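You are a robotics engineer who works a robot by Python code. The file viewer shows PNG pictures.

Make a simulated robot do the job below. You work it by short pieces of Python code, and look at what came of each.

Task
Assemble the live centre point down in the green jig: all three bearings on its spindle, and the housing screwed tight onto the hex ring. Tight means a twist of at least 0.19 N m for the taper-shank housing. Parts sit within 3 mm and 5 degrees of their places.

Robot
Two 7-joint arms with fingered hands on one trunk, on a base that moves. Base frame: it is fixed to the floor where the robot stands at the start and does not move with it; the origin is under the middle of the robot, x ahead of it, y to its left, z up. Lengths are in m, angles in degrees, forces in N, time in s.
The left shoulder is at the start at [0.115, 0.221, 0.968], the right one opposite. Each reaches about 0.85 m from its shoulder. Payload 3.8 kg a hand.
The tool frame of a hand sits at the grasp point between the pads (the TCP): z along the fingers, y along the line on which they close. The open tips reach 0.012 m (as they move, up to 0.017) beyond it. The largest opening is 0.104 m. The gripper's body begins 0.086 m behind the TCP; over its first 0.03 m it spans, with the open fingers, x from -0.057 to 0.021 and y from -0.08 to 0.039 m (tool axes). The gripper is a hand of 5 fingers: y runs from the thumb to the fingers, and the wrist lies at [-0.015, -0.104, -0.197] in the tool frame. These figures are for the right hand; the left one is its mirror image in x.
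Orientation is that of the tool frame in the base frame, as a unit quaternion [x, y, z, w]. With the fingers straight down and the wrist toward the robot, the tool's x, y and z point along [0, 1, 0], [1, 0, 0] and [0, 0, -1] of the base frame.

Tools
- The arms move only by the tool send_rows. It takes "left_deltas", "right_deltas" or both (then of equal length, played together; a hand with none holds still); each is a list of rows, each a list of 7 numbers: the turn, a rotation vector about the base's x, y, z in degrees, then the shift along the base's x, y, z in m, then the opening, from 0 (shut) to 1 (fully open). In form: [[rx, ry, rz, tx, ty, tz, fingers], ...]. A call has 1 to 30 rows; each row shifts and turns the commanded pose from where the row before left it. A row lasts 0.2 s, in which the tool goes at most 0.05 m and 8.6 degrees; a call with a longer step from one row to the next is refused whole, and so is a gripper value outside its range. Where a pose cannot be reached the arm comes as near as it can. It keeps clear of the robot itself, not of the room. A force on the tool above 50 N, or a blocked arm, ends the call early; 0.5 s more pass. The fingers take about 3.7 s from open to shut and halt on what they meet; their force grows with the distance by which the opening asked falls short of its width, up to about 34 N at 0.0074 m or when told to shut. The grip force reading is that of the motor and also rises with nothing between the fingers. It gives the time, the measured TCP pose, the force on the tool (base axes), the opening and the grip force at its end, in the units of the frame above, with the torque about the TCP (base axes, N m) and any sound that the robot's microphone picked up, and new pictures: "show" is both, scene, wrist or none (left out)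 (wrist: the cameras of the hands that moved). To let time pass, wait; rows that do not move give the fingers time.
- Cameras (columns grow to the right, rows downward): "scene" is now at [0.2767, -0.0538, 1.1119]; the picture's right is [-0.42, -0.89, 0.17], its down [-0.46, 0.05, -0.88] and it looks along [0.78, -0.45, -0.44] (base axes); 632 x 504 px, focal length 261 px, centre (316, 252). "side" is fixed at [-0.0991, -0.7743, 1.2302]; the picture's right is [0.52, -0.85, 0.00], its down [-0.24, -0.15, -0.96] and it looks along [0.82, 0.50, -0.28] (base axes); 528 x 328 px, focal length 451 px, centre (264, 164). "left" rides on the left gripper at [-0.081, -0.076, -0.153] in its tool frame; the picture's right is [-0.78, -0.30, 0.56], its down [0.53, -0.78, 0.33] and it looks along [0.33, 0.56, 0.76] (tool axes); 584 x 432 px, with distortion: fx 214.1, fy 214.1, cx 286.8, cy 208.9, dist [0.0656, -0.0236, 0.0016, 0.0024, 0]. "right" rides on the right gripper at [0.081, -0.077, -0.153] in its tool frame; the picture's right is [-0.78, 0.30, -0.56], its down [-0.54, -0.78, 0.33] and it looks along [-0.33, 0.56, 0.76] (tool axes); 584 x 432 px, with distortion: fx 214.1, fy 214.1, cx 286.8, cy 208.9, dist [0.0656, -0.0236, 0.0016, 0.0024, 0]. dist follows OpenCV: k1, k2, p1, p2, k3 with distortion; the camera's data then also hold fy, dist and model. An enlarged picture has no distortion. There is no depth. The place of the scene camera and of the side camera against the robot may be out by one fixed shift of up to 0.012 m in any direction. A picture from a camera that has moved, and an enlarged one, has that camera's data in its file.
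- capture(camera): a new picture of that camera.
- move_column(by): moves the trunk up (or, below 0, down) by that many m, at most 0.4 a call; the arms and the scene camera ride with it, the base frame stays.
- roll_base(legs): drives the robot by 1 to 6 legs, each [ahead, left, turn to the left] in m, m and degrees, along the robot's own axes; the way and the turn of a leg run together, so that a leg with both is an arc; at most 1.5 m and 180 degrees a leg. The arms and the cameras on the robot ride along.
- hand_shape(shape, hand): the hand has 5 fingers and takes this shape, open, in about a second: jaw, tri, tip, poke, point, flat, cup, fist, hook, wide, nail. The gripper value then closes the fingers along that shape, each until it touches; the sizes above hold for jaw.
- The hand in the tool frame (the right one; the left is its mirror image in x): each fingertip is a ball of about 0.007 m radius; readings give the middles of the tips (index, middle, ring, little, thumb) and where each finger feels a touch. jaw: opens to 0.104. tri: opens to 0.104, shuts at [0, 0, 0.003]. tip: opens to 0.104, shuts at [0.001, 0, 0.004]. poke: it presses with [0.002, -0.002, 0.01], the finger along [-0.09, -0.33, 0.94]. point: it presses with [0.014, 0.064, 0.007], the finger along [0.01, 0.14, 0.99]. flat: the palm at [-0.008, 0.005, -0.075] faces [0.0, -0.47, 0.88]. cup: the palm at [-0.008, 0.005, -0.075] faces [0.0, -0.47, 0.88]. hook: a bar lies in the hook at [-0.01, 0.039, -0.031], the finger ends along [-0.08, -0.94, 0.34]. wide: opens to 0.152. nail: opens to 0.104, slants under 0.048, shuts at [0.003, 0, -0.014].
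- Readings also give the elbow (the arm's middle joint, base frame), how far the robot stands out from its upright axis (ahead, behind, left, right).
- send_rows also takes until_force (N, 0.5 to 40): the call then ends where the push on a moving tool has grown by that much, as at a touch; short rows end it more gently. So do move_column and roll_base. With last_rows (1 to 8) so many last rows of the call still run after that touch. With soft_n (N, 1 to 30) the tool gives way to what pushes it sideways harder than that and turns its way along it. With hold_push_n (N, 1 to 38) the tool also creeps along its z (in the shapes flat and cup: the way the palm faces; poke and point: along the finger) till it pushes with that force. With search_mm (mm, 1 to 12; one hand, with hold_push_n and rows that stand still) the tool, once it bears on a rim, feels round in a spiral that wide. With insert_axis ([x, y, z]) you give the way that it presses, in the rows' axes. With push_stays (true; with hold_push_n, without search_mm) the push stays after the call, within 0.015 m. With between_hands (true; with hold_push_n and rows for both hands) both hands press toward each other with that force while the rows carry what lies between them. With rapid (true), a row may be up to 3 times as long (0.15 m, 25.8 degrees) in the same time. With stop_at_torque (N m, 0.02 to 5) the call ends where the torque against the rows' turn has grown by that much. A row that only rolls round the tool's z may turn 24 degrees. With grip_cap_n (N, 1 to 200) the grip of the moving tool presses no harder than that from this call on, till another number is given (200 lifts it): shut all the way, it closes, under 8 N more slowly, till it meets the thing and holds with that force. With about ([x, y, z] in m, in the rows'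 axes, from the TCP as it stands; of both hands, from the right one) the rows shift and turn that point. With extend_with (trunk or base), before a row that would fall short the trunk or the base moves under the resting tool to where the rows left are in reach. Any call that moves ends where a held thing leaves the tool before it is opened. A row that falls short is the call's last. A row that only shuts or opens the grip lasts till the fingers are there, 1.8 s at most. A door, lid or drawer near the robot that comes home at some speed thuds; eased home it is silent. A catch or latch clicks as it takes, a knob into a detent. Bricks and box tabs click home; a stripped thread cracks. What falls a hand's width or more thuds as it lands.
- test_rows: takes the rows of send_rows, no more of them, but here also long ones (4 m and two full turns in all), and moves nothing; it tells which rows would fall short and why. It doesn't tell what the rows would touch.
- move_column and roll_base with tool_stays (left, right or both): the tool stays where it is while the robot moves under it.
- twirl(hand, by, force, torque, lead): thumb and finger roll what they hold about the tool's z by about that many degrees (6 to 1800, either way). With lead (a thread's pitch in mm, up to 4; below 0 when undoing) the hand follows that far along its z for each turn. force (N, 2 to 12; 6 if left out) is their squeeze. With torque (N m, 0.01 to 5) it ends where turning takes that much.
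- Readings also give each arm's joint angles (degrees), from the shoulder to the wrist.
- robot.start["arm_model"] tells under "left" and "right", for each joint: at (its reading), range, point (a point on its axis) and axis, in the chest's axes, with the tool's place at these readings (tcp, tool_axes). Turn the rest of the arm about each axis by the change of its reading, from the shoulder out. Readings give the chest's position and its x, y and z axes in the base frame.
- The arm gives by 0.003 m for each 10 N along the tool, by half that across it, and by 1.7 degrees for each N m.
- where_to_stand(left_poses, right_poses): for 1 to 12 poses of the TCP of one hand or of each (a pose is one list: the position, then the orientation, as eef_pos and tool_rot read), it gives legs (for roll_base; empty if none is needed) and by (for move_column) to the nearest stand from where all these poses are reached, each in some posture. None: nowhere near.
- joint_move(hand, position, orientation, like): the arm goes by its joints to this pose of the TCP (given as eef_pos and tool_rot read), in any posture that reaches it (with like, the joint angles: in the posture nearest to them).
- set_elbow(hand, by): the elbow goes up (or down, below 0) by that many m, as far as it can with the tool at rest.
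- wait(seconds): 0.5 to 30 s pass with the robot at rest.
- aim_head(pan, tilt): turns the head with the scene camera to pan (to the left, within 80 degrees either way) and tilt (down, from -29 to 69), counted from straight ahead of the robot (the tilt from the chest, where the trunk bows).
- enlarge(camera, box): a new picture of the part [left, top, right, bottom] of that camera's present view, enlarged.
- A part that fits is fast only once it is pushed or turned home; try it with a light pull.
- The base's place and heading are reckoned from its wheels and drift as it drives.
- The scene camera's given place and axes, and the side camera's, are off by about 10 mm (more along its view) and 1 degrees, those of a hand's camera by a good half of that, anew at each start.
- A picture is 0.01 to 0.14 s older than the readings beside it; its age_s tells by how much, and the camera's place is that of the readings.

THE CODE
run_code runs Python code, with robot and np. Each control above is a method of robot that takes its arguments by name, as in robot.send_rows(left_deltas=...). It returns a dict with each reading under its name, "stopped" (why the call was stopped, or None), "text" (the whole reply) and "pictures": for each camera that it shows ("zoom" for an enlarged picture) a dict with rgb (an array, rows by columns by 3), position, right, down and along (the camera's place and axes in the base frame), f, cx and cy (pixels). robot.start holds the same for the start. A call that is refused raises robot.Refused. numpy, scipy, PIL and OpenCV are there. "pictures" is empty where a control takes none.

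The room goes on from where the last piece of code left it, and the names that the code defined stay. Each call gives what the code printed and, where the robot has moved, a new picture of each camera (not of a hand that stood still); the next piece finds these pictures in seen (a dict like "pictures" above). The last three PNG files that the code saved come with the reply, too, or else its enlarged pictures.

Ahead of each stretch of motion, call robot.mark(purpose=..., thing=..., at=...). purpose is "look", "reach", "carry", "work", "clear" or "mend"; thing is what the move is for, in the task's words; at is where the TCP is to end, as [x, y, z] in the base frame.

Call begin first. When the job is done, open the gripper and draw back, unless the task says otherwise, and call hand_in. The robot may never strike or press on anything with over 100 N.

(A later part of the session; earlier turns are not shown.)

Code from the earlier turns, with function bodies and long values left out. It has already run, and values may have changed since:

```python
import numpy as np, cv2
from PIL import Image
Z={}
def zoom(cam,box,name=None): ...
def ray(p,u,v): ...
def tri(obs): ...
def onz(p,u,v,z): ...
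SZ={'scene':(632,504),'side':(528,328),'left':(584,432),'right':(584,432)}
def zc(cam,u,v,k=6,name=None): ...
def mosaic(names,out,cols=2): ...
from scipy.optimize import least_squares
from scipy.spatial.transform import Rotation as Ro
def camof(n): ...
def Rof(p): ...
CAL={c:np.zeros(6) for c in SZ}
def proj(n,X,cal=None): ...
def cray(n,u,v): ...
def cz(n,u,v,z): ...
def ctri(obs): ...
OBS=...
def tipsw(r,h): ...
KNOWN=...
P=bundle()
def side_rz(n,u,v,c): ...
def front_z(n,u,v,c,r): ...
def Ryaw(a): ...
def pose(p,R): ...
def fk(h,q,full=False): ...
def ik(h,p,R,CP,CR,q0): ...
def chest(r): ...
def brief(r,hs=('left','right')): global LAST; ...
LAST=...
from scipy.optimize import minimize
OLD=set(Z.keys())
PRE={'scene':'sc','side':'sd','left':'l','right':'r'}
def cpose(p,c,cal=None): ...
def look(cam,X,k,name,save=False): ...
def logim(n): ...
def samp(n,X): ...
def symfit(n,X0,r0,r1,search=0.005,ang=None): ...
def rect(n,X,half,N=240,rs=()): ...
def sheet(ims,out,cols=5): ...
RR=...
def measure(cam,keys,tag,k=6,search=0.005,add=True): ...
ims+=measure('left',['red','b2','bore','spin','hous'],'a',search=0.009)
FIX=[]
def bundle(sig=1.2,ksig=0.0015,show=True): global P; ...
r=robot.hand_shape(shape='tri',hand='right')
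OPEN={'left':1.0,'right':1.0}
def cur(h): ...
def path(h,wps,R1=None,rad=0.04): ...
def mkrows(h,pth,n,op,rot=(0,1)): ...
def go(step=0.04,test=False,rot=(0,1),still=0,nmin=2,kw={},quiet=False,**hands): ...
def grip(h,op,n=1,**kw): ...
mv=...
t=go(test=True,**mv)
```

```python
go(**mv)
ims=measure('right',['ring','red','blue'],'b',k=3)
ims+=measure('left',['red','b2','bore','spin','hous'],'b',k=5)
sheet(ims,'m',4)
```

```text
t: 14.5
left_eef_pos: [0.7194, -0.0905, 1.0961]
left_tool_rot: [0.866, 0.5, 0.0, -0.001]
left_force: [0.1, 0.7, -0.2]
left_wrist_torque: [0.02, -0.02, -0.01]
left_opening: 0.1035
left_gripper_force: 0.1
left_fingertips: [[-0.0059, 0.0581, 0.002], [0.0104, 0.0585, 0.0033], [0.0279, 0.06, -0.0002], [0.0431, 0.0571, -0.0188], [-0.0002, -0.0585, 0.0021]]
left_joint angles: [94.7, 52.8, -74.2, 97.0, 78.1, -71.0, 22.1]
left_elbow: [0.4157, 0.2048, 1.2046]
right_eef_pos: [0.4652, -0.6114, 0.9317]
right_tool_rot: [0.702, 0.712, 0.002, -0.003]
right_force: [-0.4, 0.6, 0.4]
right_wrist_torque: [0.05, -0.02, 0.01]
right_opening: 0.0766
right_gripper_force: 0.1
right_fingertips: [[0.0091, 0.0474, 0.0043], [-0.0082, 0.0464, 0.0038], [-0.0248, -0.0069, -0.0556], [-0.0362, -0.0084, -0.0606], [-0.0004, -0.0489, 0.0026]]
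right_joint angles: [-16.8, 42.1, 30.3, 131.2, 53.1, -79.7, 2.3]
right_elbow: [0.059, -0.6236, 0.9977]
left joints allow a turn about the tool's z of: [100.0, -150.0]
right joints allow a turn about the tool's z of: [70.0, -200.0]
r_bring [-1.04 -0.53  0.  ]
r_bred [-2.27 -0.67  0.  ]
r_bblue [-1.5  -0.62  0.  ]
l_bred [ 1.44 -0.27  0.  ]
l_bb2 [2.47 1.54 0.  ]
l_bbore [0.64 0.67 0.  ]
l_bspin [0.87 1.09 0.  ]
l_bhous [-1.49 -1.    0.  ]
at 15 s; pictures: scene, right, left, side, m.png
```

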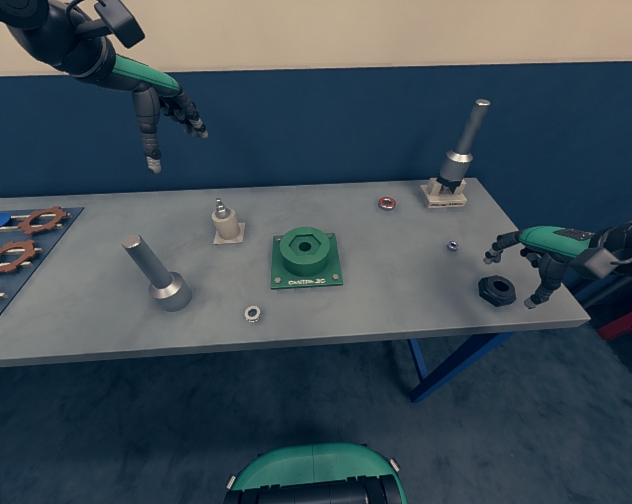

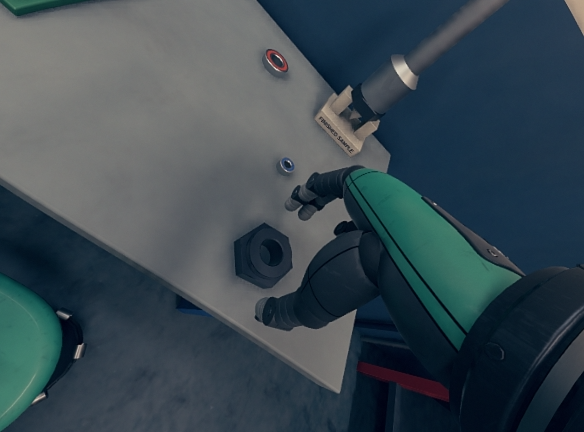

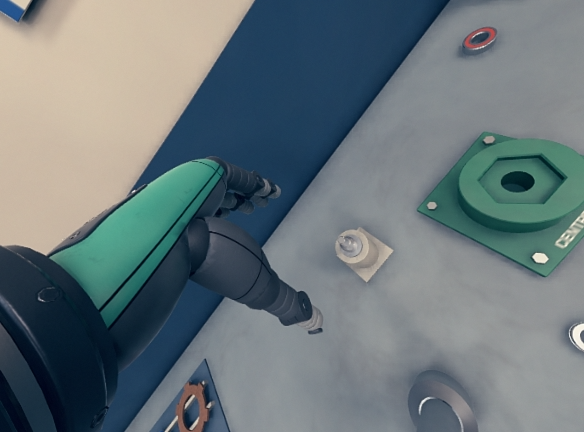

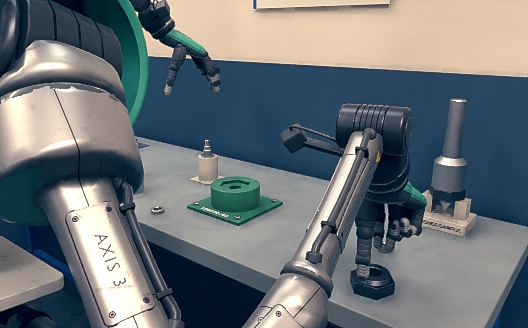

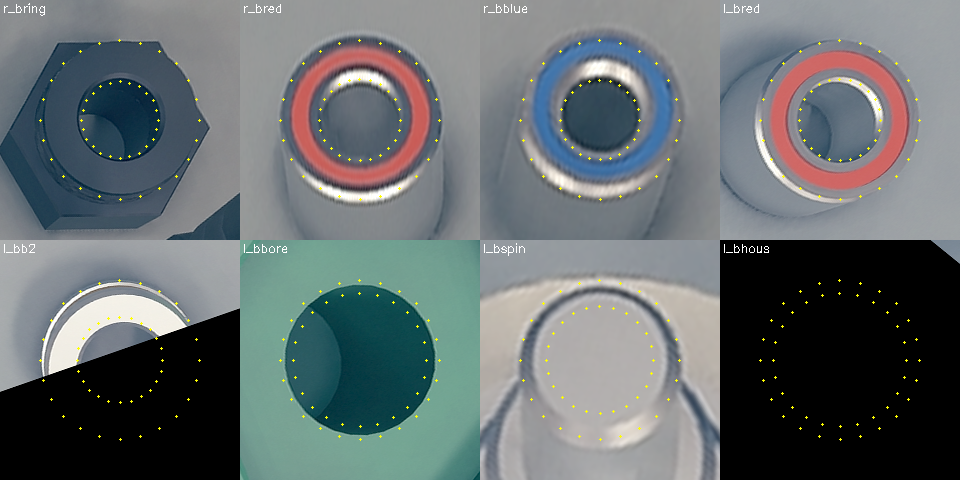

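```python
def drop(*ns):
    for k in OBS: OBS[k]=[o for o in OBS[k] if o[0] not in ns]
drop('l_bb2','l_bhous');bundle()
def over(n,spheres=(),circles=(),pts=(),gam=0.7):
    im=(255*(Z[n]['rgb']/255.)**gam).astype(np.uint8).copy();o,R=cpose(Z[n],camof(n))
    def dots(X,col):
        for u,v in proj(n,X)-0.5:
            if abs(u)<5000 and abs(v)<5000: cv2.circle(im,(int(u*8),int(v*8)),7,col,-1,cv2.LINE_AA,3)
    a=np.radians(np.arange(0,360,15))
    for X in spheres:
        d=(X-o)/np.linalg.norm(X-o);e1=np.cross(d,[0,0,1]);e1/=np.linalg.norm(e1);e2=np.cross(d,e1)
        dots(X+0.007*(np.outer(np.cos(a),e1)+np.outer(np.sin(a),e2)),(0,255,255))
    for X,r in circles: dots(np.array(X)+r*np.stack([np.cos(a),np.sin(a),0*a],1),(255,255,0))
    if len(pts): dots(np.array(pts),(255,0,0))
    Image.fromarray(im).save(n+'.png');return im
tr=tipsw(LAST,'right');tl=tipsw(LAST,'left')
n=look('right',cur('right')[0],2.4,'f');over(n,tr[[0,1,4]],[(P['ring'],0.0133)])
n=look('scene',cur('right')[0],5,'f');over(n,tr[[0,1,4]],[(P['ring'],0.0133)])
n=look('side',cur('right')[0]-[0,0,0.015],4.5,'f');over(n,tr[[0,1,4]],[(P['ring'],0.0133)]);
```

```text
scene [-0.7 -7.5  6.8] [-0.1  -0.83  0.07] [1.2 1.1 1. ]
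side [-2.3  3.9  9.7] [-0.02  0.54 -0.06] [1.8 1.4 2. ]
left [-0.2  5.9  1.8] [0.28 0.15 0.43] [1.  1.1 1.1]
right [ 1.9 -1.2 -0. ] [-0.14 -0.08  0.37] [1.  1.4 0.9]
drift [ 0.0012 -0.0003 -0.0004]
b2 [ 0.5139 -0.1597  0.8902] [1.4 0.7 0.8] [3.8, 0.7, 2.7, 0.3, 1.4, 1.5]
red [ 0.7536 -0.5071  0.8929] [1.1 0.9 0.8] [1.3, 1.0, 4.6, 0.3, 1.2, 0.5, 3.3, 1.3, 2.5]
blue [ 0.5879 -0.593   0.8915] [1.1 0.9 0.8] [2.6, 0.5, 1.5, 2.8, 0.5, 1.4]
ring [ 0.4665 -0.6107  0.9061] [1.1 0.9 0.7] [3.9, 2.7, 0.5, 2.4, 0.6, 1.6]
spin [ 0.7317 -0.1173  0.9803] [1.4 0.8 0.8] [1.5, 1.3, 1.7, 0.1, 0.7, 0.7, 2.0]
hous [ 0.5769 -0.0205  1.0412] [1.6 0.8 0.7] [0.7, 0.6, 0.3, 1.4, 1.5]
samp [ 0.751  -0.6554  1.1152] [1.3 1.1 0.7] [1.3, 0.7, 1.8, 0.3]
bore [ 0.62   -0.2741  0.923 ] [1.2 0.7 0.7] [0.9, 1.6, 1.3, 1.0, 1.3, 1.0, 1.9]
cost 69.91038181864528 157
at 15 s; pictures: r_f.png, sc_f.png, sd_f.png
```

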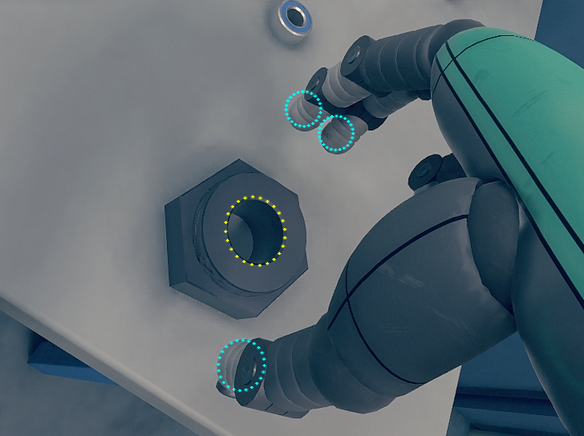

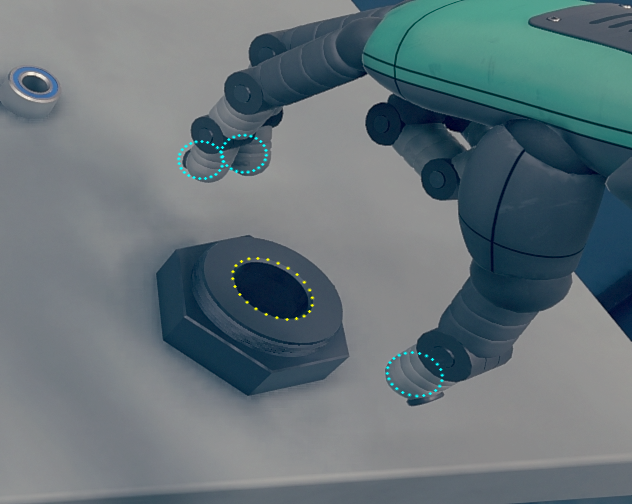

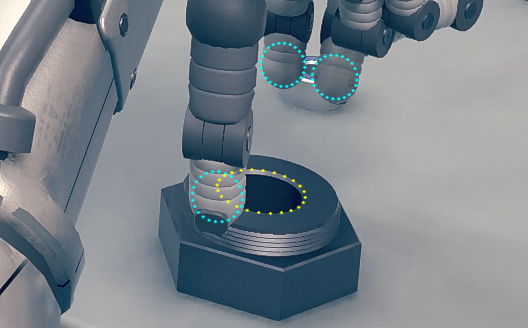

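```python
for n,uvs in {'r_f':[(303,113),(337,136),(238,368)],'sc_f':[(205,161),(248,156),(413,377)],'sd_f':[(285,66),(337,78),(215,201)]}.items():
    for uv,i in zip(uvs,(0,1,4)): KNOWN.append((n,*uv,tr[i]))
bundle()
g=[P['ring'][0],P['ring'][1],0.8972]
robot.mark(purpose='reach',thing='hex ring',at=g)
go(step=0.015,right=([g],Ryaw(1),0.66))
grip('right',0.0,2,grip_cap_n=18);
```

```text
scene [-0.7 -7.9  7. ] [-0.11 -0.87  0.03] [1.1 0.9 0.8]
side [-1.8  3.6 10.7] [-0.03  0.49 -0.08] [1.7 1.3 1.4]
left [-0.2  5.8  2. ] [0.26 0.13 0.39] [1.  1.  0.9]
right [ 2.  -1.8  0.2] [-0.12 -0.11  0.33] [0.8 0.9 0.7]
drift [ 0.0012 -0.0004 -0.0004]
b2 [ 0.5141 -0.1597  0.8905] [1.1 0.6 0.6] [4.2, 1.1, 2.9, 0.3, 1.6, 1.1]
red [ 0.7538 -0.5067  0.8932] [0.9 0.7 0.6] [1.4, 1.2, 4.8, 0.3, 1.2, 0.8, 3.5, 1.6, 2.7]
blue [ 0.5884 -0.5927  0.8918] [0.7 0.6 0.6] [2.9, 0.6, 1.6, 2.8, 0.2, 1.5]
ring [ 0.4671 -0.6104  0.9064] [0.6 0.5 0.5] [4.3, 3.0, 0.4, 2.7, 0.2, 1.6]
spin [ 0.7317 -0.1172  0.9805] [1.3 0.7 0.7] [1.5, 1.8, 1.8, 0.1, 0.6, 0.5, 1.9]
hous [ 0.5769 -0.0206  1.0415] [1.5 0.8 0.5] [0.6, 0.7, 0.2, 1.7, 1.4]
samp [ 0.7515 -0.6549  1.1153] [1.  0.8 0.7] [1.5, 0.8, 1.9, 0.1]
bore [ 0.6202 -0.2739  0.9232] [1.  0.5 0.6] [1.0, 1.7, 1.7, 1.0, 1.4, 1.1, 2.2]
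cost 74.16858484946171 175
t: 15.6
right_eef_pos: [0.4667, -0.6096, 0.8975]
right_tool_rot: [0.699, 0.715, 0.0, 0.001]
right_force: [-0.8, 0.5, -0.8]
right_wrist_torque: [-0.03, 0.03, 0.0]
right_opening: 0.0691
right_gripper_force: 0.1
right_fingertips: [[0.0091, 0.0411, 0.004], [-0.009, 0.042, 0.0046], [-0.0248, -0.0076, -0.0556], [-0.0369, -0.0083, -0.0619], [0.0004, -0.0415, 0.0034]]
right_joint angles: [-18.9, 40.0, 27.1, 129.1, 49.5, -74.5, -0.2]
right_elbow: [0.0456, -0.6124, 0.9909]
right joints allow a turn about the tool's z of: [120.0, -200.0]
t: 17.6
right_eef_pos: [0.467, -0.6098, 0.8975]
right_tool_rot: [0.699, 0.715, 0.0, 0.001]
right_force: [0.1, -1.4, -0.2]
right_mean force: [0.09, -0.01, -0.07]
right_wrist_torque: [-0.02, 0.02, -0.01]
right_opening: 0.0477
right_gripper_force: 17.6
right_fingertips: [[0.0084, 0.0317, 0.0034], [-0.0089, 0.0311, 0.0043], [-0.0244, -0.0066, -0.0622], [-0.0354, -0.0081, -0.0687], [0.0004, -0.0326, 0.0023]]
right_touch: [[0.0091, 0.0273, 0.0037], [-0.0094, 0.0259, 0.0042], -, -, [0.0006, -0.0289, 0.0035]]
right_joint angles: [-18.9, 39.9, 27.1, 129.1, 49.5, -74.5, -0.2]
right_elbow: [0.0456, -0.6124, 0.9909]
right joints allow a turn about the tool's z of: [120.0, -200.0]
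at 18 s; pictures: scene, right, side
```

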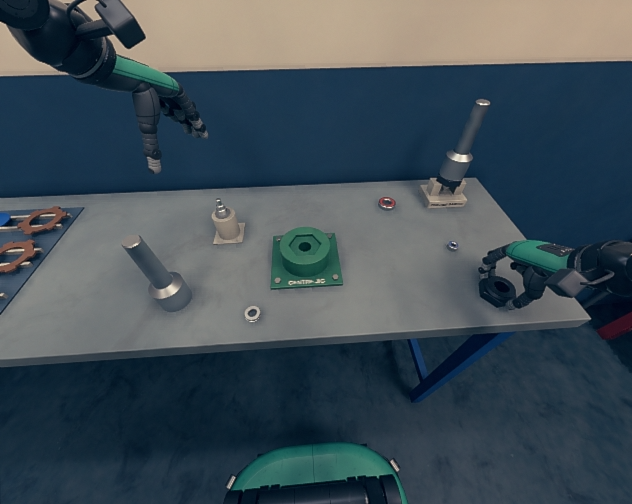

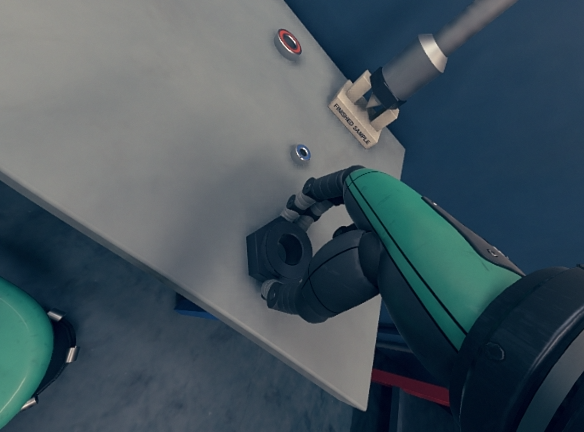

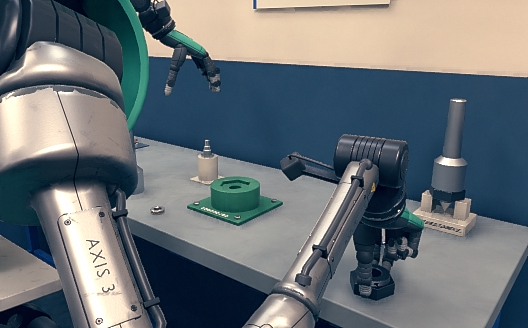

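```python
print(robot.capture(camera='right')['text'])
n=look('right',P['ring'],3,'g');X=symfit(n,P['ring'],*RR['ring']);print(X-P['ring'],Z[n]['position'])
p0,R0=cur('right');print(p0+R0.apply([0.081,-0.077,-0.153]))
ring_t=R0.inv().apply(X-p0);print('in hand',ring_t)
J=P['bore'].copy()
Rj=Ryaw(-7.1);g=np.array([J[0],J[1],0.9312+0.025+0.008])-Rj.apply(ring_t);print(g)
mv=dict(right=([[p0[0],p0[1],0.985],[g[0],g[1],0.985],g],Rj))
t=go(test=True,**mv);print(t['text'])
if 'every row is in reach' in t['text']:
    robot.mark(purpose='carry',thing='hex ring',at=[g[0],g[1],0.941])
    go(step=0.035,still=2,**mv)
```

```text
taken
[-0.001   0.0007  0.    ] [ 0.3888 -0.5319  1.0489]
[ 0.388  -0.5303  1.0503]
in hand [ 0.0001 -0.001  -0.0089]
[ 0.6211 -0.2741  0.9553]
every row is in reach
right fingertips at the last pose, as now bent (base frame): [[0.654, -0.27, 0.951], [0.652, -0.288, 0.951], [0.612, -0.299, 1.017], [0.61, -0.31, 1.023], [0.589, -0.271, 0.952]]
t: 20.3
right_eef_pos: [0.529, -0.4741, 0.9855]
right_tool_rot: [0.725, 0.688, -0.001, 0.003]
right_force: [-0.6, 0.1, -0.4]
right_wrist_torque: [0.01, 0.0, 0.02]
right_opening: 0.0104
right_gripper_force: 0.0
right_fingertips: [[0.0092, 0.0129, 0.0046], [-0.009, 0.0119, 0.0037], [-0.0254, -0.0061, -0.0561], [-0.0359, -0.0087, -0.0624], [0.0007, -0.0126, 0.0026]]
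right_joint angles: [21.1, 49.7, -12.2, 135.4, 40.2, -93.0, 36.4]
right_elbow: [0.1898, -0.6511, 1.0205]
right joints allow a turn about the tool's z of: [110.0, -220.0]
heard: thud
stopped in row 11 (right hand): the held thing left the tool; the commanded pose is now the measured one
at 21 s; pictures: scene, right, side, 138_zoom.png
```

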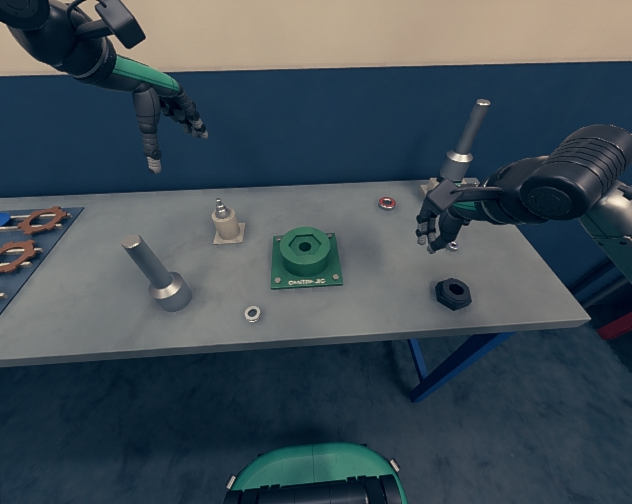

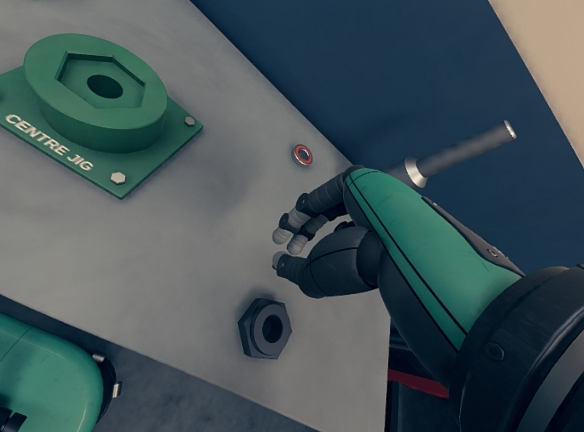

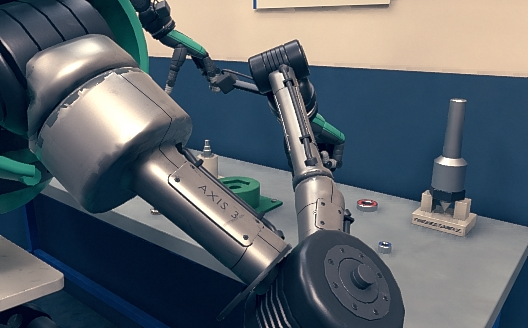

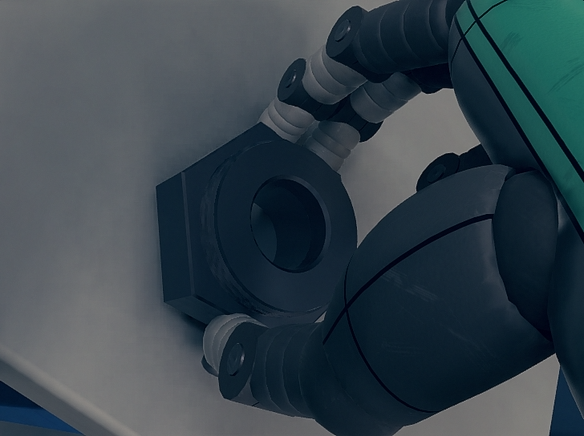

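```python
Z['r_t']=seen['right'];Z['sc_t']=seen['scene']
OBS['ring0']=OBS.pop('ring');P['ring0']=P['ring'];P['ring']=cz('sc_t',456,289,0.9064);print(P['ring']);OBS['ring']=[]
ims=measure('scene',['ring'],'c',search=0.008)+measure('right',['ring','red','bore'],'c',k=4,search=0.008)
bundle()
def hexfit(n,C,R=0.0315,a0=None,span=30,edges=range(6),free=False):
    t=np.linspace(0.1,0.9,20)
    def sc_(a,dx=0,dy=0):
        s=0
        for k in edges:
            a1,a2=np.radians(a+60*k),np.radians(a+60*k+60);A=R*np.array([np.cos(a1),np.sin(a1),0]);B=R*np.array([np.cos(a2),np.sin(a2),0]);nn=(A+B)/np.linalg.norm(A+B)
            X=np.array(C)+[dx,dy,0]+np.outer(1-t,A)+np.outer(t,B);I=samp(n,np.stack([X+nn*d for d in(-0.0004,0,0.0004)]))
            s+=(np.linalg.norm(np.diff(I,axis=0),axis=-1)**0.5).mean()
        return s
    aa=np.arange(0,60,0.25) if a0 is None else np.arange(a0-span,a0+span,0.25)
    return aa[np.argmax([sc_(a) for a in aa])]
for n in('sc_cring','r_cring'):
    print(n,hexfit(n,P['ring']-[0,0,0.0083]));ims.append(rect(n,P['ring']-[0,0,0.0083],0.036,rs=[0.0315]))
sheet(ims,'m',3)
```

```text
[ 0.4777 -0.5255  0.9064]
sc_cring [-0.82 -0.06  0.  ]
r_cring [ 0.41 -0.63  0.  ]
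r_cred [0.06 0.86 0.  ]
r_cbore [0.03 0.8  0.  ]
scene [-0.6 -7.8  6.9] [-0.09 -0.88  0.02] [1.1 0.9 0.7]
side [-1.6  3.7 10.4] [-0.02  0.48 -0.08] [1.6 1.4 1.3]
left [-0.2  6.   1.8] [0.25 0.12 0.38] [1.  1.  0.9]
right [ 2.  -1.6  0.2] [-0.11 -0.11  0.34] [0.7 0.8 0.7]
drift [ 0.0011 -0.0002 -0.0004]
b2 [ 0.5139 -0.1595  0.8905] [1.1 0.6 0.6] [5.6, 0.8, 3.0, 0.3, 0.7, 1.2]
red [ 0.7538 -0.5065  0.8931] [0.8 0.7 0.6] [1.9, 1.1, 4.7, 0.2, 0.5, 1.4, 3.2, 1.9, 2.7, 1.3]
blue [ 0.5883 -0.5926  0.8918] [0.7 0.5 0.6] [3.5, 0.6, 1.5, 2.0, 0.4, 1.9]
spin [ 0.7315 -0.117   0.9806] [1.2 0.7 0.7] [1.9, 1.3, 1.8, 0.1, 0.2, 0.7, 2.0]
hous [ 0.5767 -0.0204  1.0415] [1.4 0.7 0.6] [0.9, 0.6, 0.2, 0.9, 1.5]
samp [ 0.7515 -0.6548  1.1152] [1.  0.8 0.6] [2.3, 0.8, 1.0, 0.7]
bore [ 0.62   -0.2737  0.9233] [0.9 0.5 0.6] [1.4, 1.7, 1.4, 1.0, 0.5, 0.8, 2.5, 2.4]
ring [ 0.4778 -0.5264  0.9064] [0.7 0.8 0.7] [2.5, 1.0]
cost 76.79523390433454 180
sc_cring 36.5
r_cring 38.5
at 21 s; pictures: m.png
```

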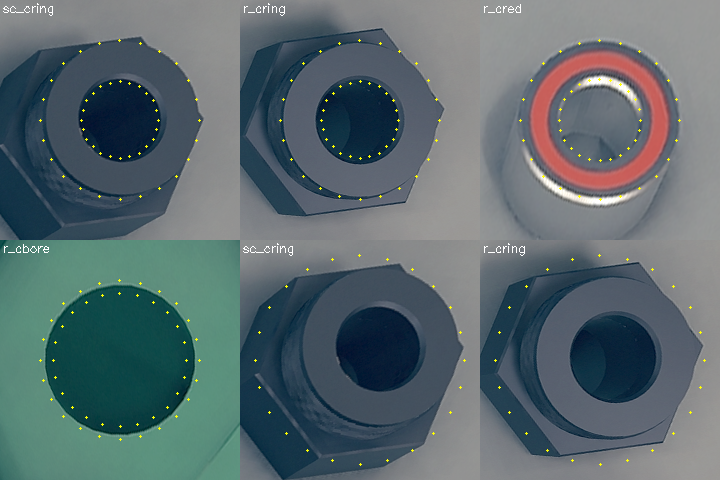

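```python
CMD={}
def cmd(h): return CMD.get(h) or cur(h)
def path(h,wps,R1=None,rad=0.04):
    p0,R0=cmd(h);pts=[p0]+[np.array(w,float) for w in wps];out=[pts[0]]
    for i in range(1,len(pts)-1):
        a,b,c=pts[i-1:i+2];la,lc=np.linalg.norm(a-b),np.linalg.norm(c-b)
        A=b+(a-b)/la*min(rad,la*0.5);C=b+(c-b)/lc*min(rad,lc*0.5)
        out+=[(1-t)**2*A+2*t*(1-t)*b+t*t*C for t in np.linspace(0,1,12)]
    out=np.array(out+[pts[-1]]);s=np.r_[0,np.cumsum(np.linalg.norm(np.diff(out,axis=0),axis=1)+1e-12)]
    rv=((R1 if R1 is not None else R0)*R0.inv()).as_rotvec(degrees=True)
    return out,s,rv
def go(step=0.04,test=False,rot=(0,1),still=0,nmin=2,kw={},**hands):
    ps={h:path(h,v[0],v[1]) for h,v in hands.items()}
    n=max([nmin]+[int(np.ceil(max(p[1][-1]/step,np.linalg.norm(p[2])/7.5/(rot[1]-rot[0]))*np.pi/2)) for p in ps.values()]);n=min(n,30-still)
    a={}
    for h,v in hands.items():
        rows=mkrows(h,ps[h],n,v[2] if len(v)>2 else None,rot);a[h+'_deltas']=rows+[[0]*6+[rows[-1][6]]]*still
    if test: return robot.test_rows(**a)
    r=robot.send_rows(**a,**kw)
    for h,v in hands.items():
        OPEN[h]=a[h+'_deltas'][-1][6]
        CMD[h]=None if (r['stopped'] or 'hold_push_n' in kw or 'soft_n' in kw) else (np.array(v[0][-1],float),v[1] if v[1] is not None else cmd(h)[1])
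    brief(r,list(hands));return r
g=np.array([P['ring'][0]+0.0003,P['ring'][1],0.8948])
robot.mark(purpose='mend',thing='hex ring',at=list(g))
go(step=0.02,nmin=13,right=([g+[0,0,0.06],g+[0,0,0.03]],Ryaw(8.2),0.68))
if LAST['right_opening']>0.066:
    go(step=0.012,right=([g],None,0.68))
    grip('right',0.0,3,grip_cap_n=32)
n=look('right',P['ring'],3,'g',True);n=look('scene',P['ring'],6,'g',True)
```

```text
t: 23.5
right_eef_pos: [0.4779, -0.525, 0.9229]
right_tool_rot: [0.654, 0.756, 0.0, 0.0]
right_force: [-0.5, -0.1, 0.1]
right_wrist_torque: [-0.01, -0.01, -0.02]
right_opening: 0.0712
right_gripper_force: 0.1
right_fingertips: [[0.0087, 0.0421, 0.0034], [-0.0089, 0.0412, 0.0037], [-0.025, -0.007, -0.0546], [-0.0359, -0.0087, -0.0624], [0.0002, -0.0443, 0.0032]]
right_joint angles: [-14.3, 51.1, 15.2, 137.0, 49.5, -74.1, 13.4]
right_elbow: [0.0772, -0.6479, 1.0216]
right joints allow a turn about the tool's z of: [60.0, -210.0]
t: 24.7
right_eef_pos: [0.4786, -0.5264, 0.8936]
right_tool_rot: [0.654, 0.756, 0.001, -0.001]
right_force: [0.8, -0.3, -0.1]
right_wrist_torque: [0.0, 0.0, 0.01]
right_opening: 0.0712
right_gripper_force: 0.0
right_fingertips: [[0.0087, 0.0421, 0.0034], [-0.0089, 0.0412, 0.0037], [-0.025, -0.007, -0.0546], [-0.0359, -0.0087, -0.0624], [0.0002, -0.0443, 0.0032]]
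right_joint angles: [-16.9, 49.3, 12.7, 135.1, 45.9, -69.8, 11.9]
right_elbow: [0.0684, -0.64, 1.0143]
right joints allow a turn about the tool's z of: [70.0, -210.0]
t: 26.7
right_eef_pos: [0.4786, -0.5263, 0.894]
right_tool_rot: [0.654, 0.756, 0.001, 0.0]
right_force: [-0.5, 0.5, 1.2]
right_mean force: [0.28, 0.07, 0.04]
right_wrist_torque: [0.0, -0.06, 0.01]
right_opening: 0.0418
right_gripper_force: 32.1
right_fingertips: [[0.0082, 0.0311, 0.0036], [-0.0095, 0.0311, 0.0036], [-0.0248, -0.0061, -0.0613], [-0.036, -0.0084, -0.0677], [0.0006, -0.0318, 0.003]]
right_touch: [[0.0084, 0.0266, 0.0039], [-0.0089, 0.0276, 0.0026], -, -, [-0.0002, -0.0283, 0.0032]]
right_joint angles: [-16.8, 49.4, 12.7, 135.1, 45.9, -69.9, 11.9]
right_elbow: [0.0675, -0.6456, 1.0152]
right joints allow a turn about the tool's z of: [70.0, -210.0]
at 27 s; pictures: scene, right, side, r_g.png, sc_g.png
```

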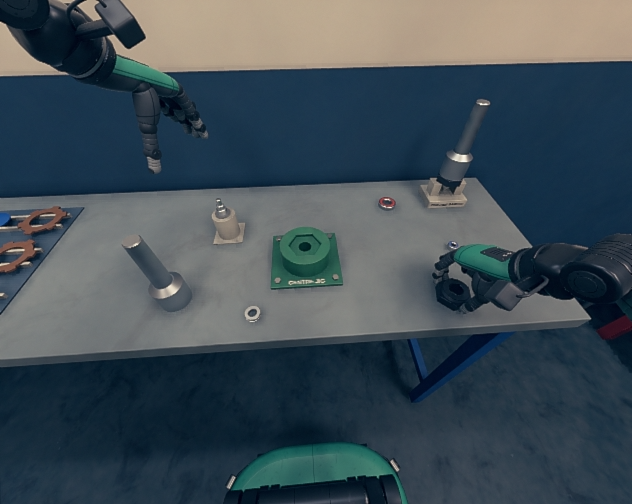

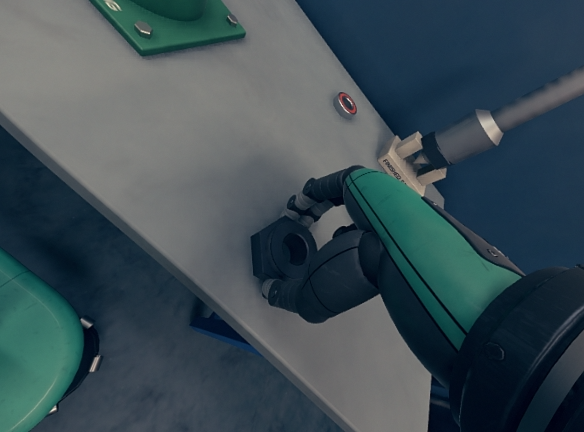

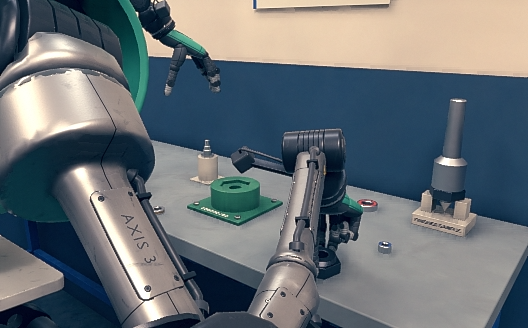

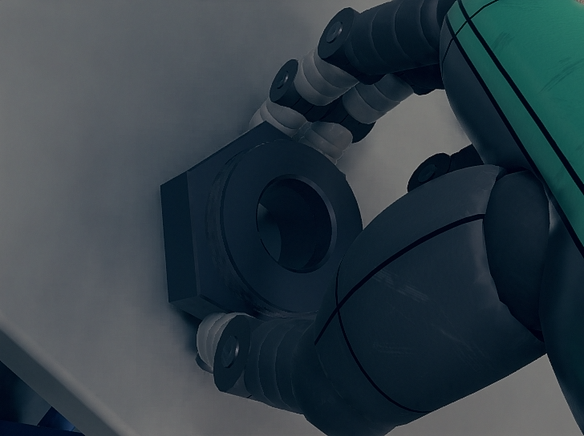

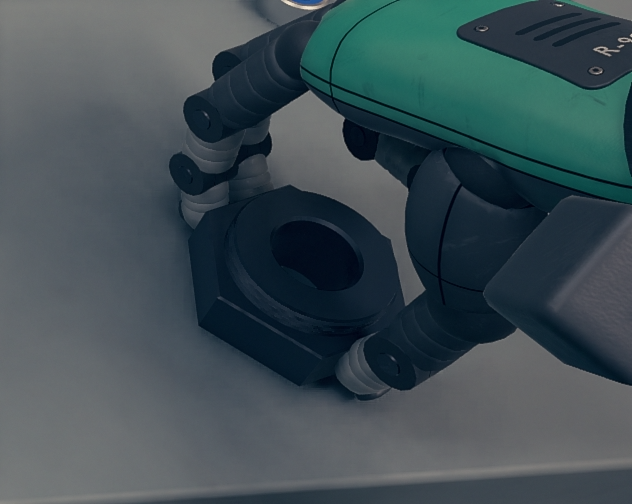

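```python
X=symfit('r_g',P['ring'],*RR['ring']);p0,R0=cur('right');ring_t=R0.inv().apply(X-p0);print('in hand',ring_t)
robot.mark(purpose='carry',thing='hex ring',at=[0.62,-0.2737,0.94])
go(step=0.006,still=2,right=([cmd('right')[0]+[0,0,0.014]],None))
n=look('right',cur('right')[0]+cur('right')[1].apply(ring_t),3,'g2',True);n=look('scene',P['ring']+[0,0,0.014],6,'g2',True)
```

```text
in hand [-0.0008 -0.0011 -0.0124]
t: 28.0
right_eef_pos: [0.4788, -0.525, 0.9086]
right_tool_rot: [0.654, 0.756, 0.001, 0.0]
right_force: [-0.4, -0.4, -3.4]
right_mean force: [-0.2, -0.13, -3.57]
right_wrist_torque: [-0.01, 0.0, 0.02]
right_opening: 0.0412
right_gripper_force: 32.2
right_fingertips: [[0.0082, 0.0311, 0.0036], [-0.0095, 0.0311, 0.0036], [-0.0249, -0.0035, -0.0647], [-0.0368, -0.0062, -0.0698], [0.0006, -0.0318, 0.003]]
right_touch: [[0.0081, 0.0269, 0.0035], [-0.0094, 0.0273, 0.0049], -, -, [-0.0001, -0.0284, 0.0029]]
right_joint angles: [-15.7, 50.1, 14.0, 136.3, 47.5, -72.0, 12.7]
right_elbow: [0.0697, -0.6506, 1.0187]
right joints allow a turn about the tool's z of: [60.0, -210.0]
at 28 s; pictures: scene, right, side, r_g2.png, sc_g2.png
```

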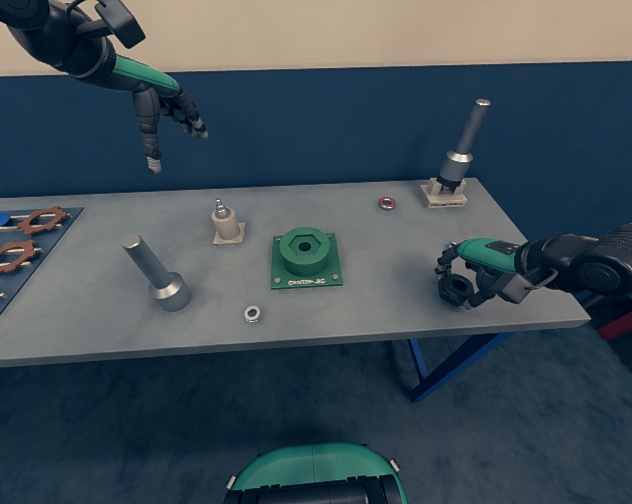

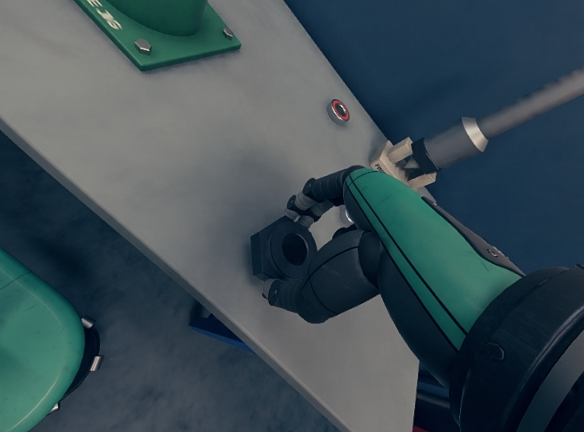

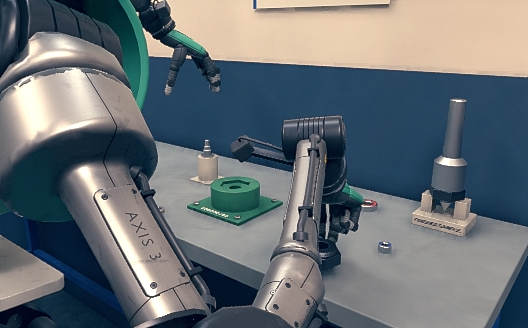

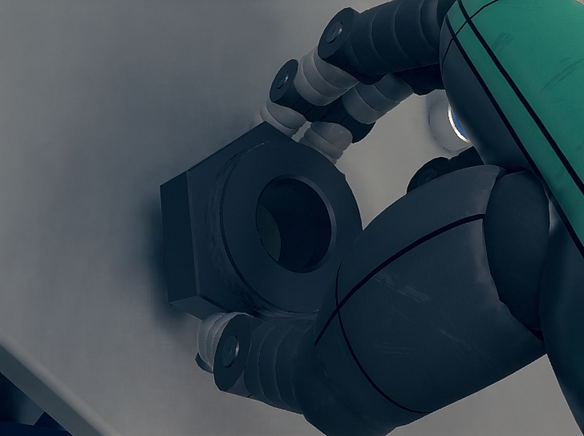

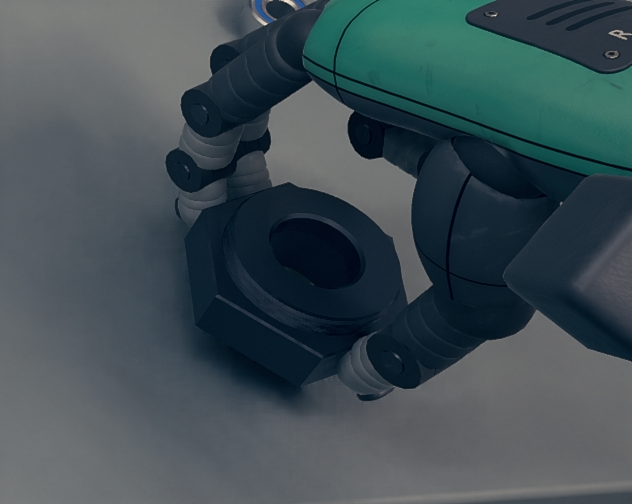

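```python
def inhand(n,h,t,key,search=0.004):
    p0,R0=cur(h);X=symfit(n,p0+R0.apply(t),*RR[key],search=search);return R0.inv().apply(X-p0),X
t2,X=inhand('r_g2','right',ring_t,'ring');print(t2,ring_t)
J=P['bore'].copy()
Rj=Ryaw(-7.1);g=np.array([J[0],J[1],0.9312+0.025+0.008])-Rj.apply(ring_t);print(g)
p0=cmd('right')[0]
if np.linalg.norm(t2-ring_t)<0.0008:
    go(step=0.022,still=2,right=([p0+(g-p0)*[0.3,0.3,1]+[0,0,0.008],g+[0,0,0.012],g],Rj))
    n=look('right',cur('right')[0]+cur('right')[1].apply(ring_t),3,'g3',True);n=look('left',J+[0,0,0.015],3.5,'g3',True);n=look('scene',J+[0,0,0.015],6,'g3',True)
    print(inhand('r_g3','right',ring_t,'ring'))
```

```text
[-0.0012 -0.0014 -0.0124] [-0.0008 -0.0011 -0.0124]
[ 0.6211 -0.2731  0.9518]
t: 33.5
right_eef_pos: [0.6223, -0.2723, 0.9508]
right_tool_rot: [0.749, 0.663, 0.0, 0.0]
right_force: [0.0, -0.7, -3.7]
right_mean force: [0.08, 0.25, -3.76]
right_wrist_torque: [-0.02, -0.01, 0.02]
right_opening: 0.0411
right_gripper_force: 31.7
right_fingertips: [[0.0082, 0.0311, 0.0036], [-0.0095, 0.0311, 0.0036], [-0.0249, -0.0035, -0.0647], [-0.0368, -0.0062, -0.0698], [0.0006, -0.0318, 0.003]]
right_touch: [[0.008, 0.0268, 0.0038], [-0.0089, 0.0272, 0.0034], -, -, [0.0003, -0.0282, 0.0032]]
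right_joint angles: [44.2, 13.0, -45.5, 108.9, 10.8, -100.8, 47.7]
right_elbow: [0.332, -0.4935, 0.9869]
right joints allow a turn about the tool's z of: [30.0, -210.0]
(array([-0.001 , -0.0033, -0.0124]), array([ 0.6189, -0.2729,  0.9632]))
at 34 s; pictures: scene, right, side, r_g3.png, l_g3.png, sc_g3.png
```

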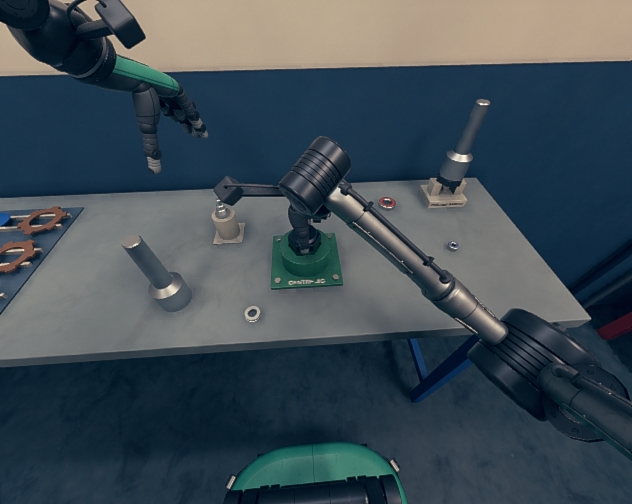

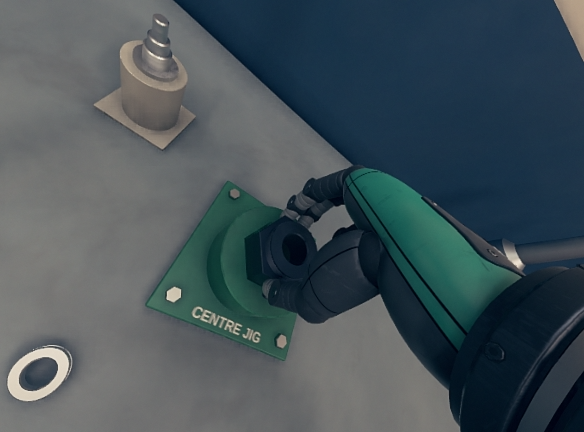

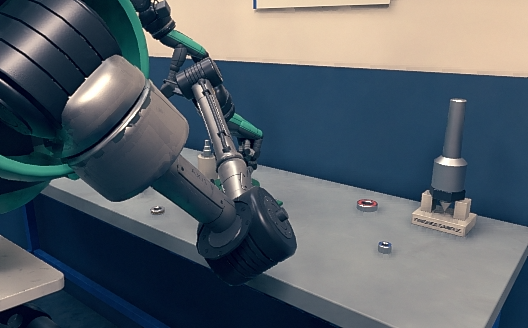

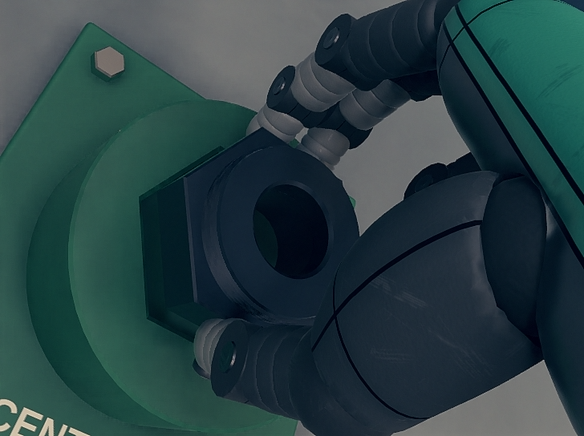

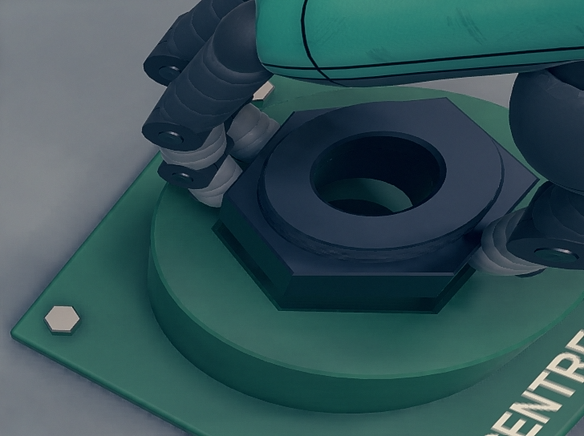

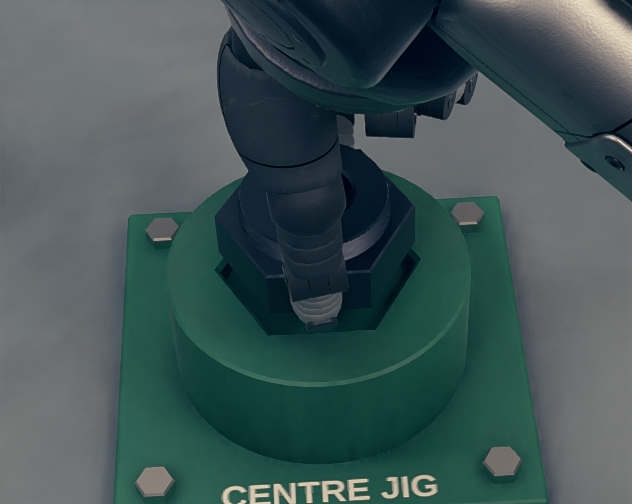

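```python
ang={0:82.8,1:22.8,2:-37.2,3:-97.2,4:-157.2,5:142.8}
pk={'l_g3':{2:(211,227),1:(278,311),0:(438,313)},'sc_g3':{0:(215,271),5:(268,335),4:(375,330),3:(421,260)},'r_g3':{0:(139,195),5:(146,319),1:(222,146)}}
tp={'l_g3':{2:(222,201),1:(293,274),0:(454,274),5:(538,179),4:(447,98),3:(293,111)},'sc_g3':{0:(215,215),5:(267,276),4:(371,271),3:(415,206),2:(358,149)},'r_g3':{0:(185,179),5:(194,309),1:(263,126)}}
bt={'l_g3':{2:(219,219),1:(285,305),0:(441,305)},'sc_g3':{0:(218,251),5:(270,312),4:(371,306),3:(414,241)},'r_g3':{0:(158,194),5:(165,316)}}
def hx(k,R,z): return np.array([R*np.cos(np.radians(ang[k])),R*np.sin(np.radians(ang[k])),z])
J0=np.array([J[0],J[1],0.9313]);off={}
for n in pk:
    e=np.array([np.array(uv)-proj(n,J0+hx(k,0.0336,0))[0] for k,uv in pk[n].items()]);off[n]=e.mean(0);print(n,e.round(1).tolist())
def f(x):
    R=Ro.from_rotvec(x[3:],degrees=True);r=[]
    for n in pk:
        for D,Rr,z in((tp,0.0315,0.0167),(bt,0.0316,0.0003)):
            for k,uv in D[n].items(): r+=list(proj(n,J0+x[:3]*1e-3+R.apply(hx(k,Rr,z)))[0]+off[n]-uv)
    return r
s=least_squares(f,[0,0,7,0,0,0]);print(s.x,np.std(s.fun))
```

```text
l_g3 [[-71.0, 75.2], [63.8, 77.8], [155.7, -2.3]]
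sc_g3 [[-0.3, 1.2], [-1.2, 0.1], [-0.7, 1.5], [0.6, 2.2]]
r_g3 [[-2.2, 1.8], [-3.8, 4.5], [0.1, 4.0]]
[ 11.9804   3.2631   4.1797  25.3165 -11.6754  34.9602] 35.67447566039382
at 34 s; pictures: none, as the robot has not moved
```

```python
for D in(pk,tp,bt): D['l_g3']={(k-1)%6:v for k,v in D['l_g3'].items()}
for n in pk:
    e=np.array([np.array(uv)-proj(n,J0+hx(k,0.0336,0))[0] for k,uv in pk[n].items()]);off[n]=e.mean(0);print(n,e.round(1).tolist())
s=least_squares(f,[0,0,7,0,0,0]);print(s.x,np.std(s.fun));print(np.round(s.fun,1))
```

```text
l_g3 [[-3.2, -6.2], [-4.3, -4.3], [-2.8, -5.2]]
sc_g3 [[-0.3, 1.2], [-1.2, 0.1], [-0.7, 1.5], [0.6, 2.2]]
r_g3 [[-2.2, 1.8], [-3.8, 4.5], [0.1, 4.0]]
[0.2415 0.3959 7.701  0.1083 0.7407 0.3014] 2.8010446479530784
[ 2.4 -5.   2.3  2.   4.2  0.9  3.3 -0.4 -1.9 -0.2 -0.5  2.1  0.4  0.1  1.4 -8.1 -1.1 -7.4 -1.5  3.  -0.7  2.3 -1.3  0.8 -2.1 -0.1 -0.7  1.4 -0.4
  3.  -0.6  2.3 -0.5  1.8 -1.2  1.  -1.9 -1.9  2.  -7.3 -2.2  0.3 -2.3 -1.4  1.1 -6.5]
at 34 s; pictures: none, as the robot has not moved
```

```python
p0=cmd('right')[0]
go(step=0.003,kw=dict(until_force=4),right=([p0+[-0.0003,-0.0004,-0.004],p0+[-0.0003,-0.0004,-0.014]],None))
n=look('right',cur('right')[0]+cur('right')[1].apply(ring_t),3,'g4',True);n=look('left',J+[0,0,0.015],3.5,'g4',True);n=look('scene',J+[0,0,0.015],6,'g4',True)
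```

```text
t: 35.6
right_eef_pos: [0.6221, -0.272, 0.9422]
right_tool_rot: [0.749, 0.663, 0.001, 0.001]
right_force: [0.5, -0.2, -1.1]
right_wrist_torque: [-0.03, -0.06, 0.02]
right_opening: 0.0411
right_gripper_force: 32.0
right_fingertips: [[0.0082, 0.0311, 0.0036], [-0.0095, 0.0311, 0.0036], [-0.0249, -0.0035, -0.0647], [-0.0368, -0.0062, -0.0698], [0.0006, -0.0318, 0.003]]
right_touch: [[0.0087, 0.0269, 0.0047], [-0.0088, 0.027, 0.0049], -, -, [-0.0001, -0.0279, 0.0031]]
right_joint angles: [43.2, 13.3, -46.0, 108.7, 10.1, -99.6, 48.0]
right_elbow: [0.3271, -0.493, 0.9831]
right joints allow a turn about the tool's z of: [30.0, -210.0]
stopped in row 8 (right hand): the force on the tool changed by as much as was asked; the commanded pose now lies on the row's line, as far along as the tool got
at 36 s; pictures: scene, right, side, r_g4.png, l_g4.png, sc_g4.png
```

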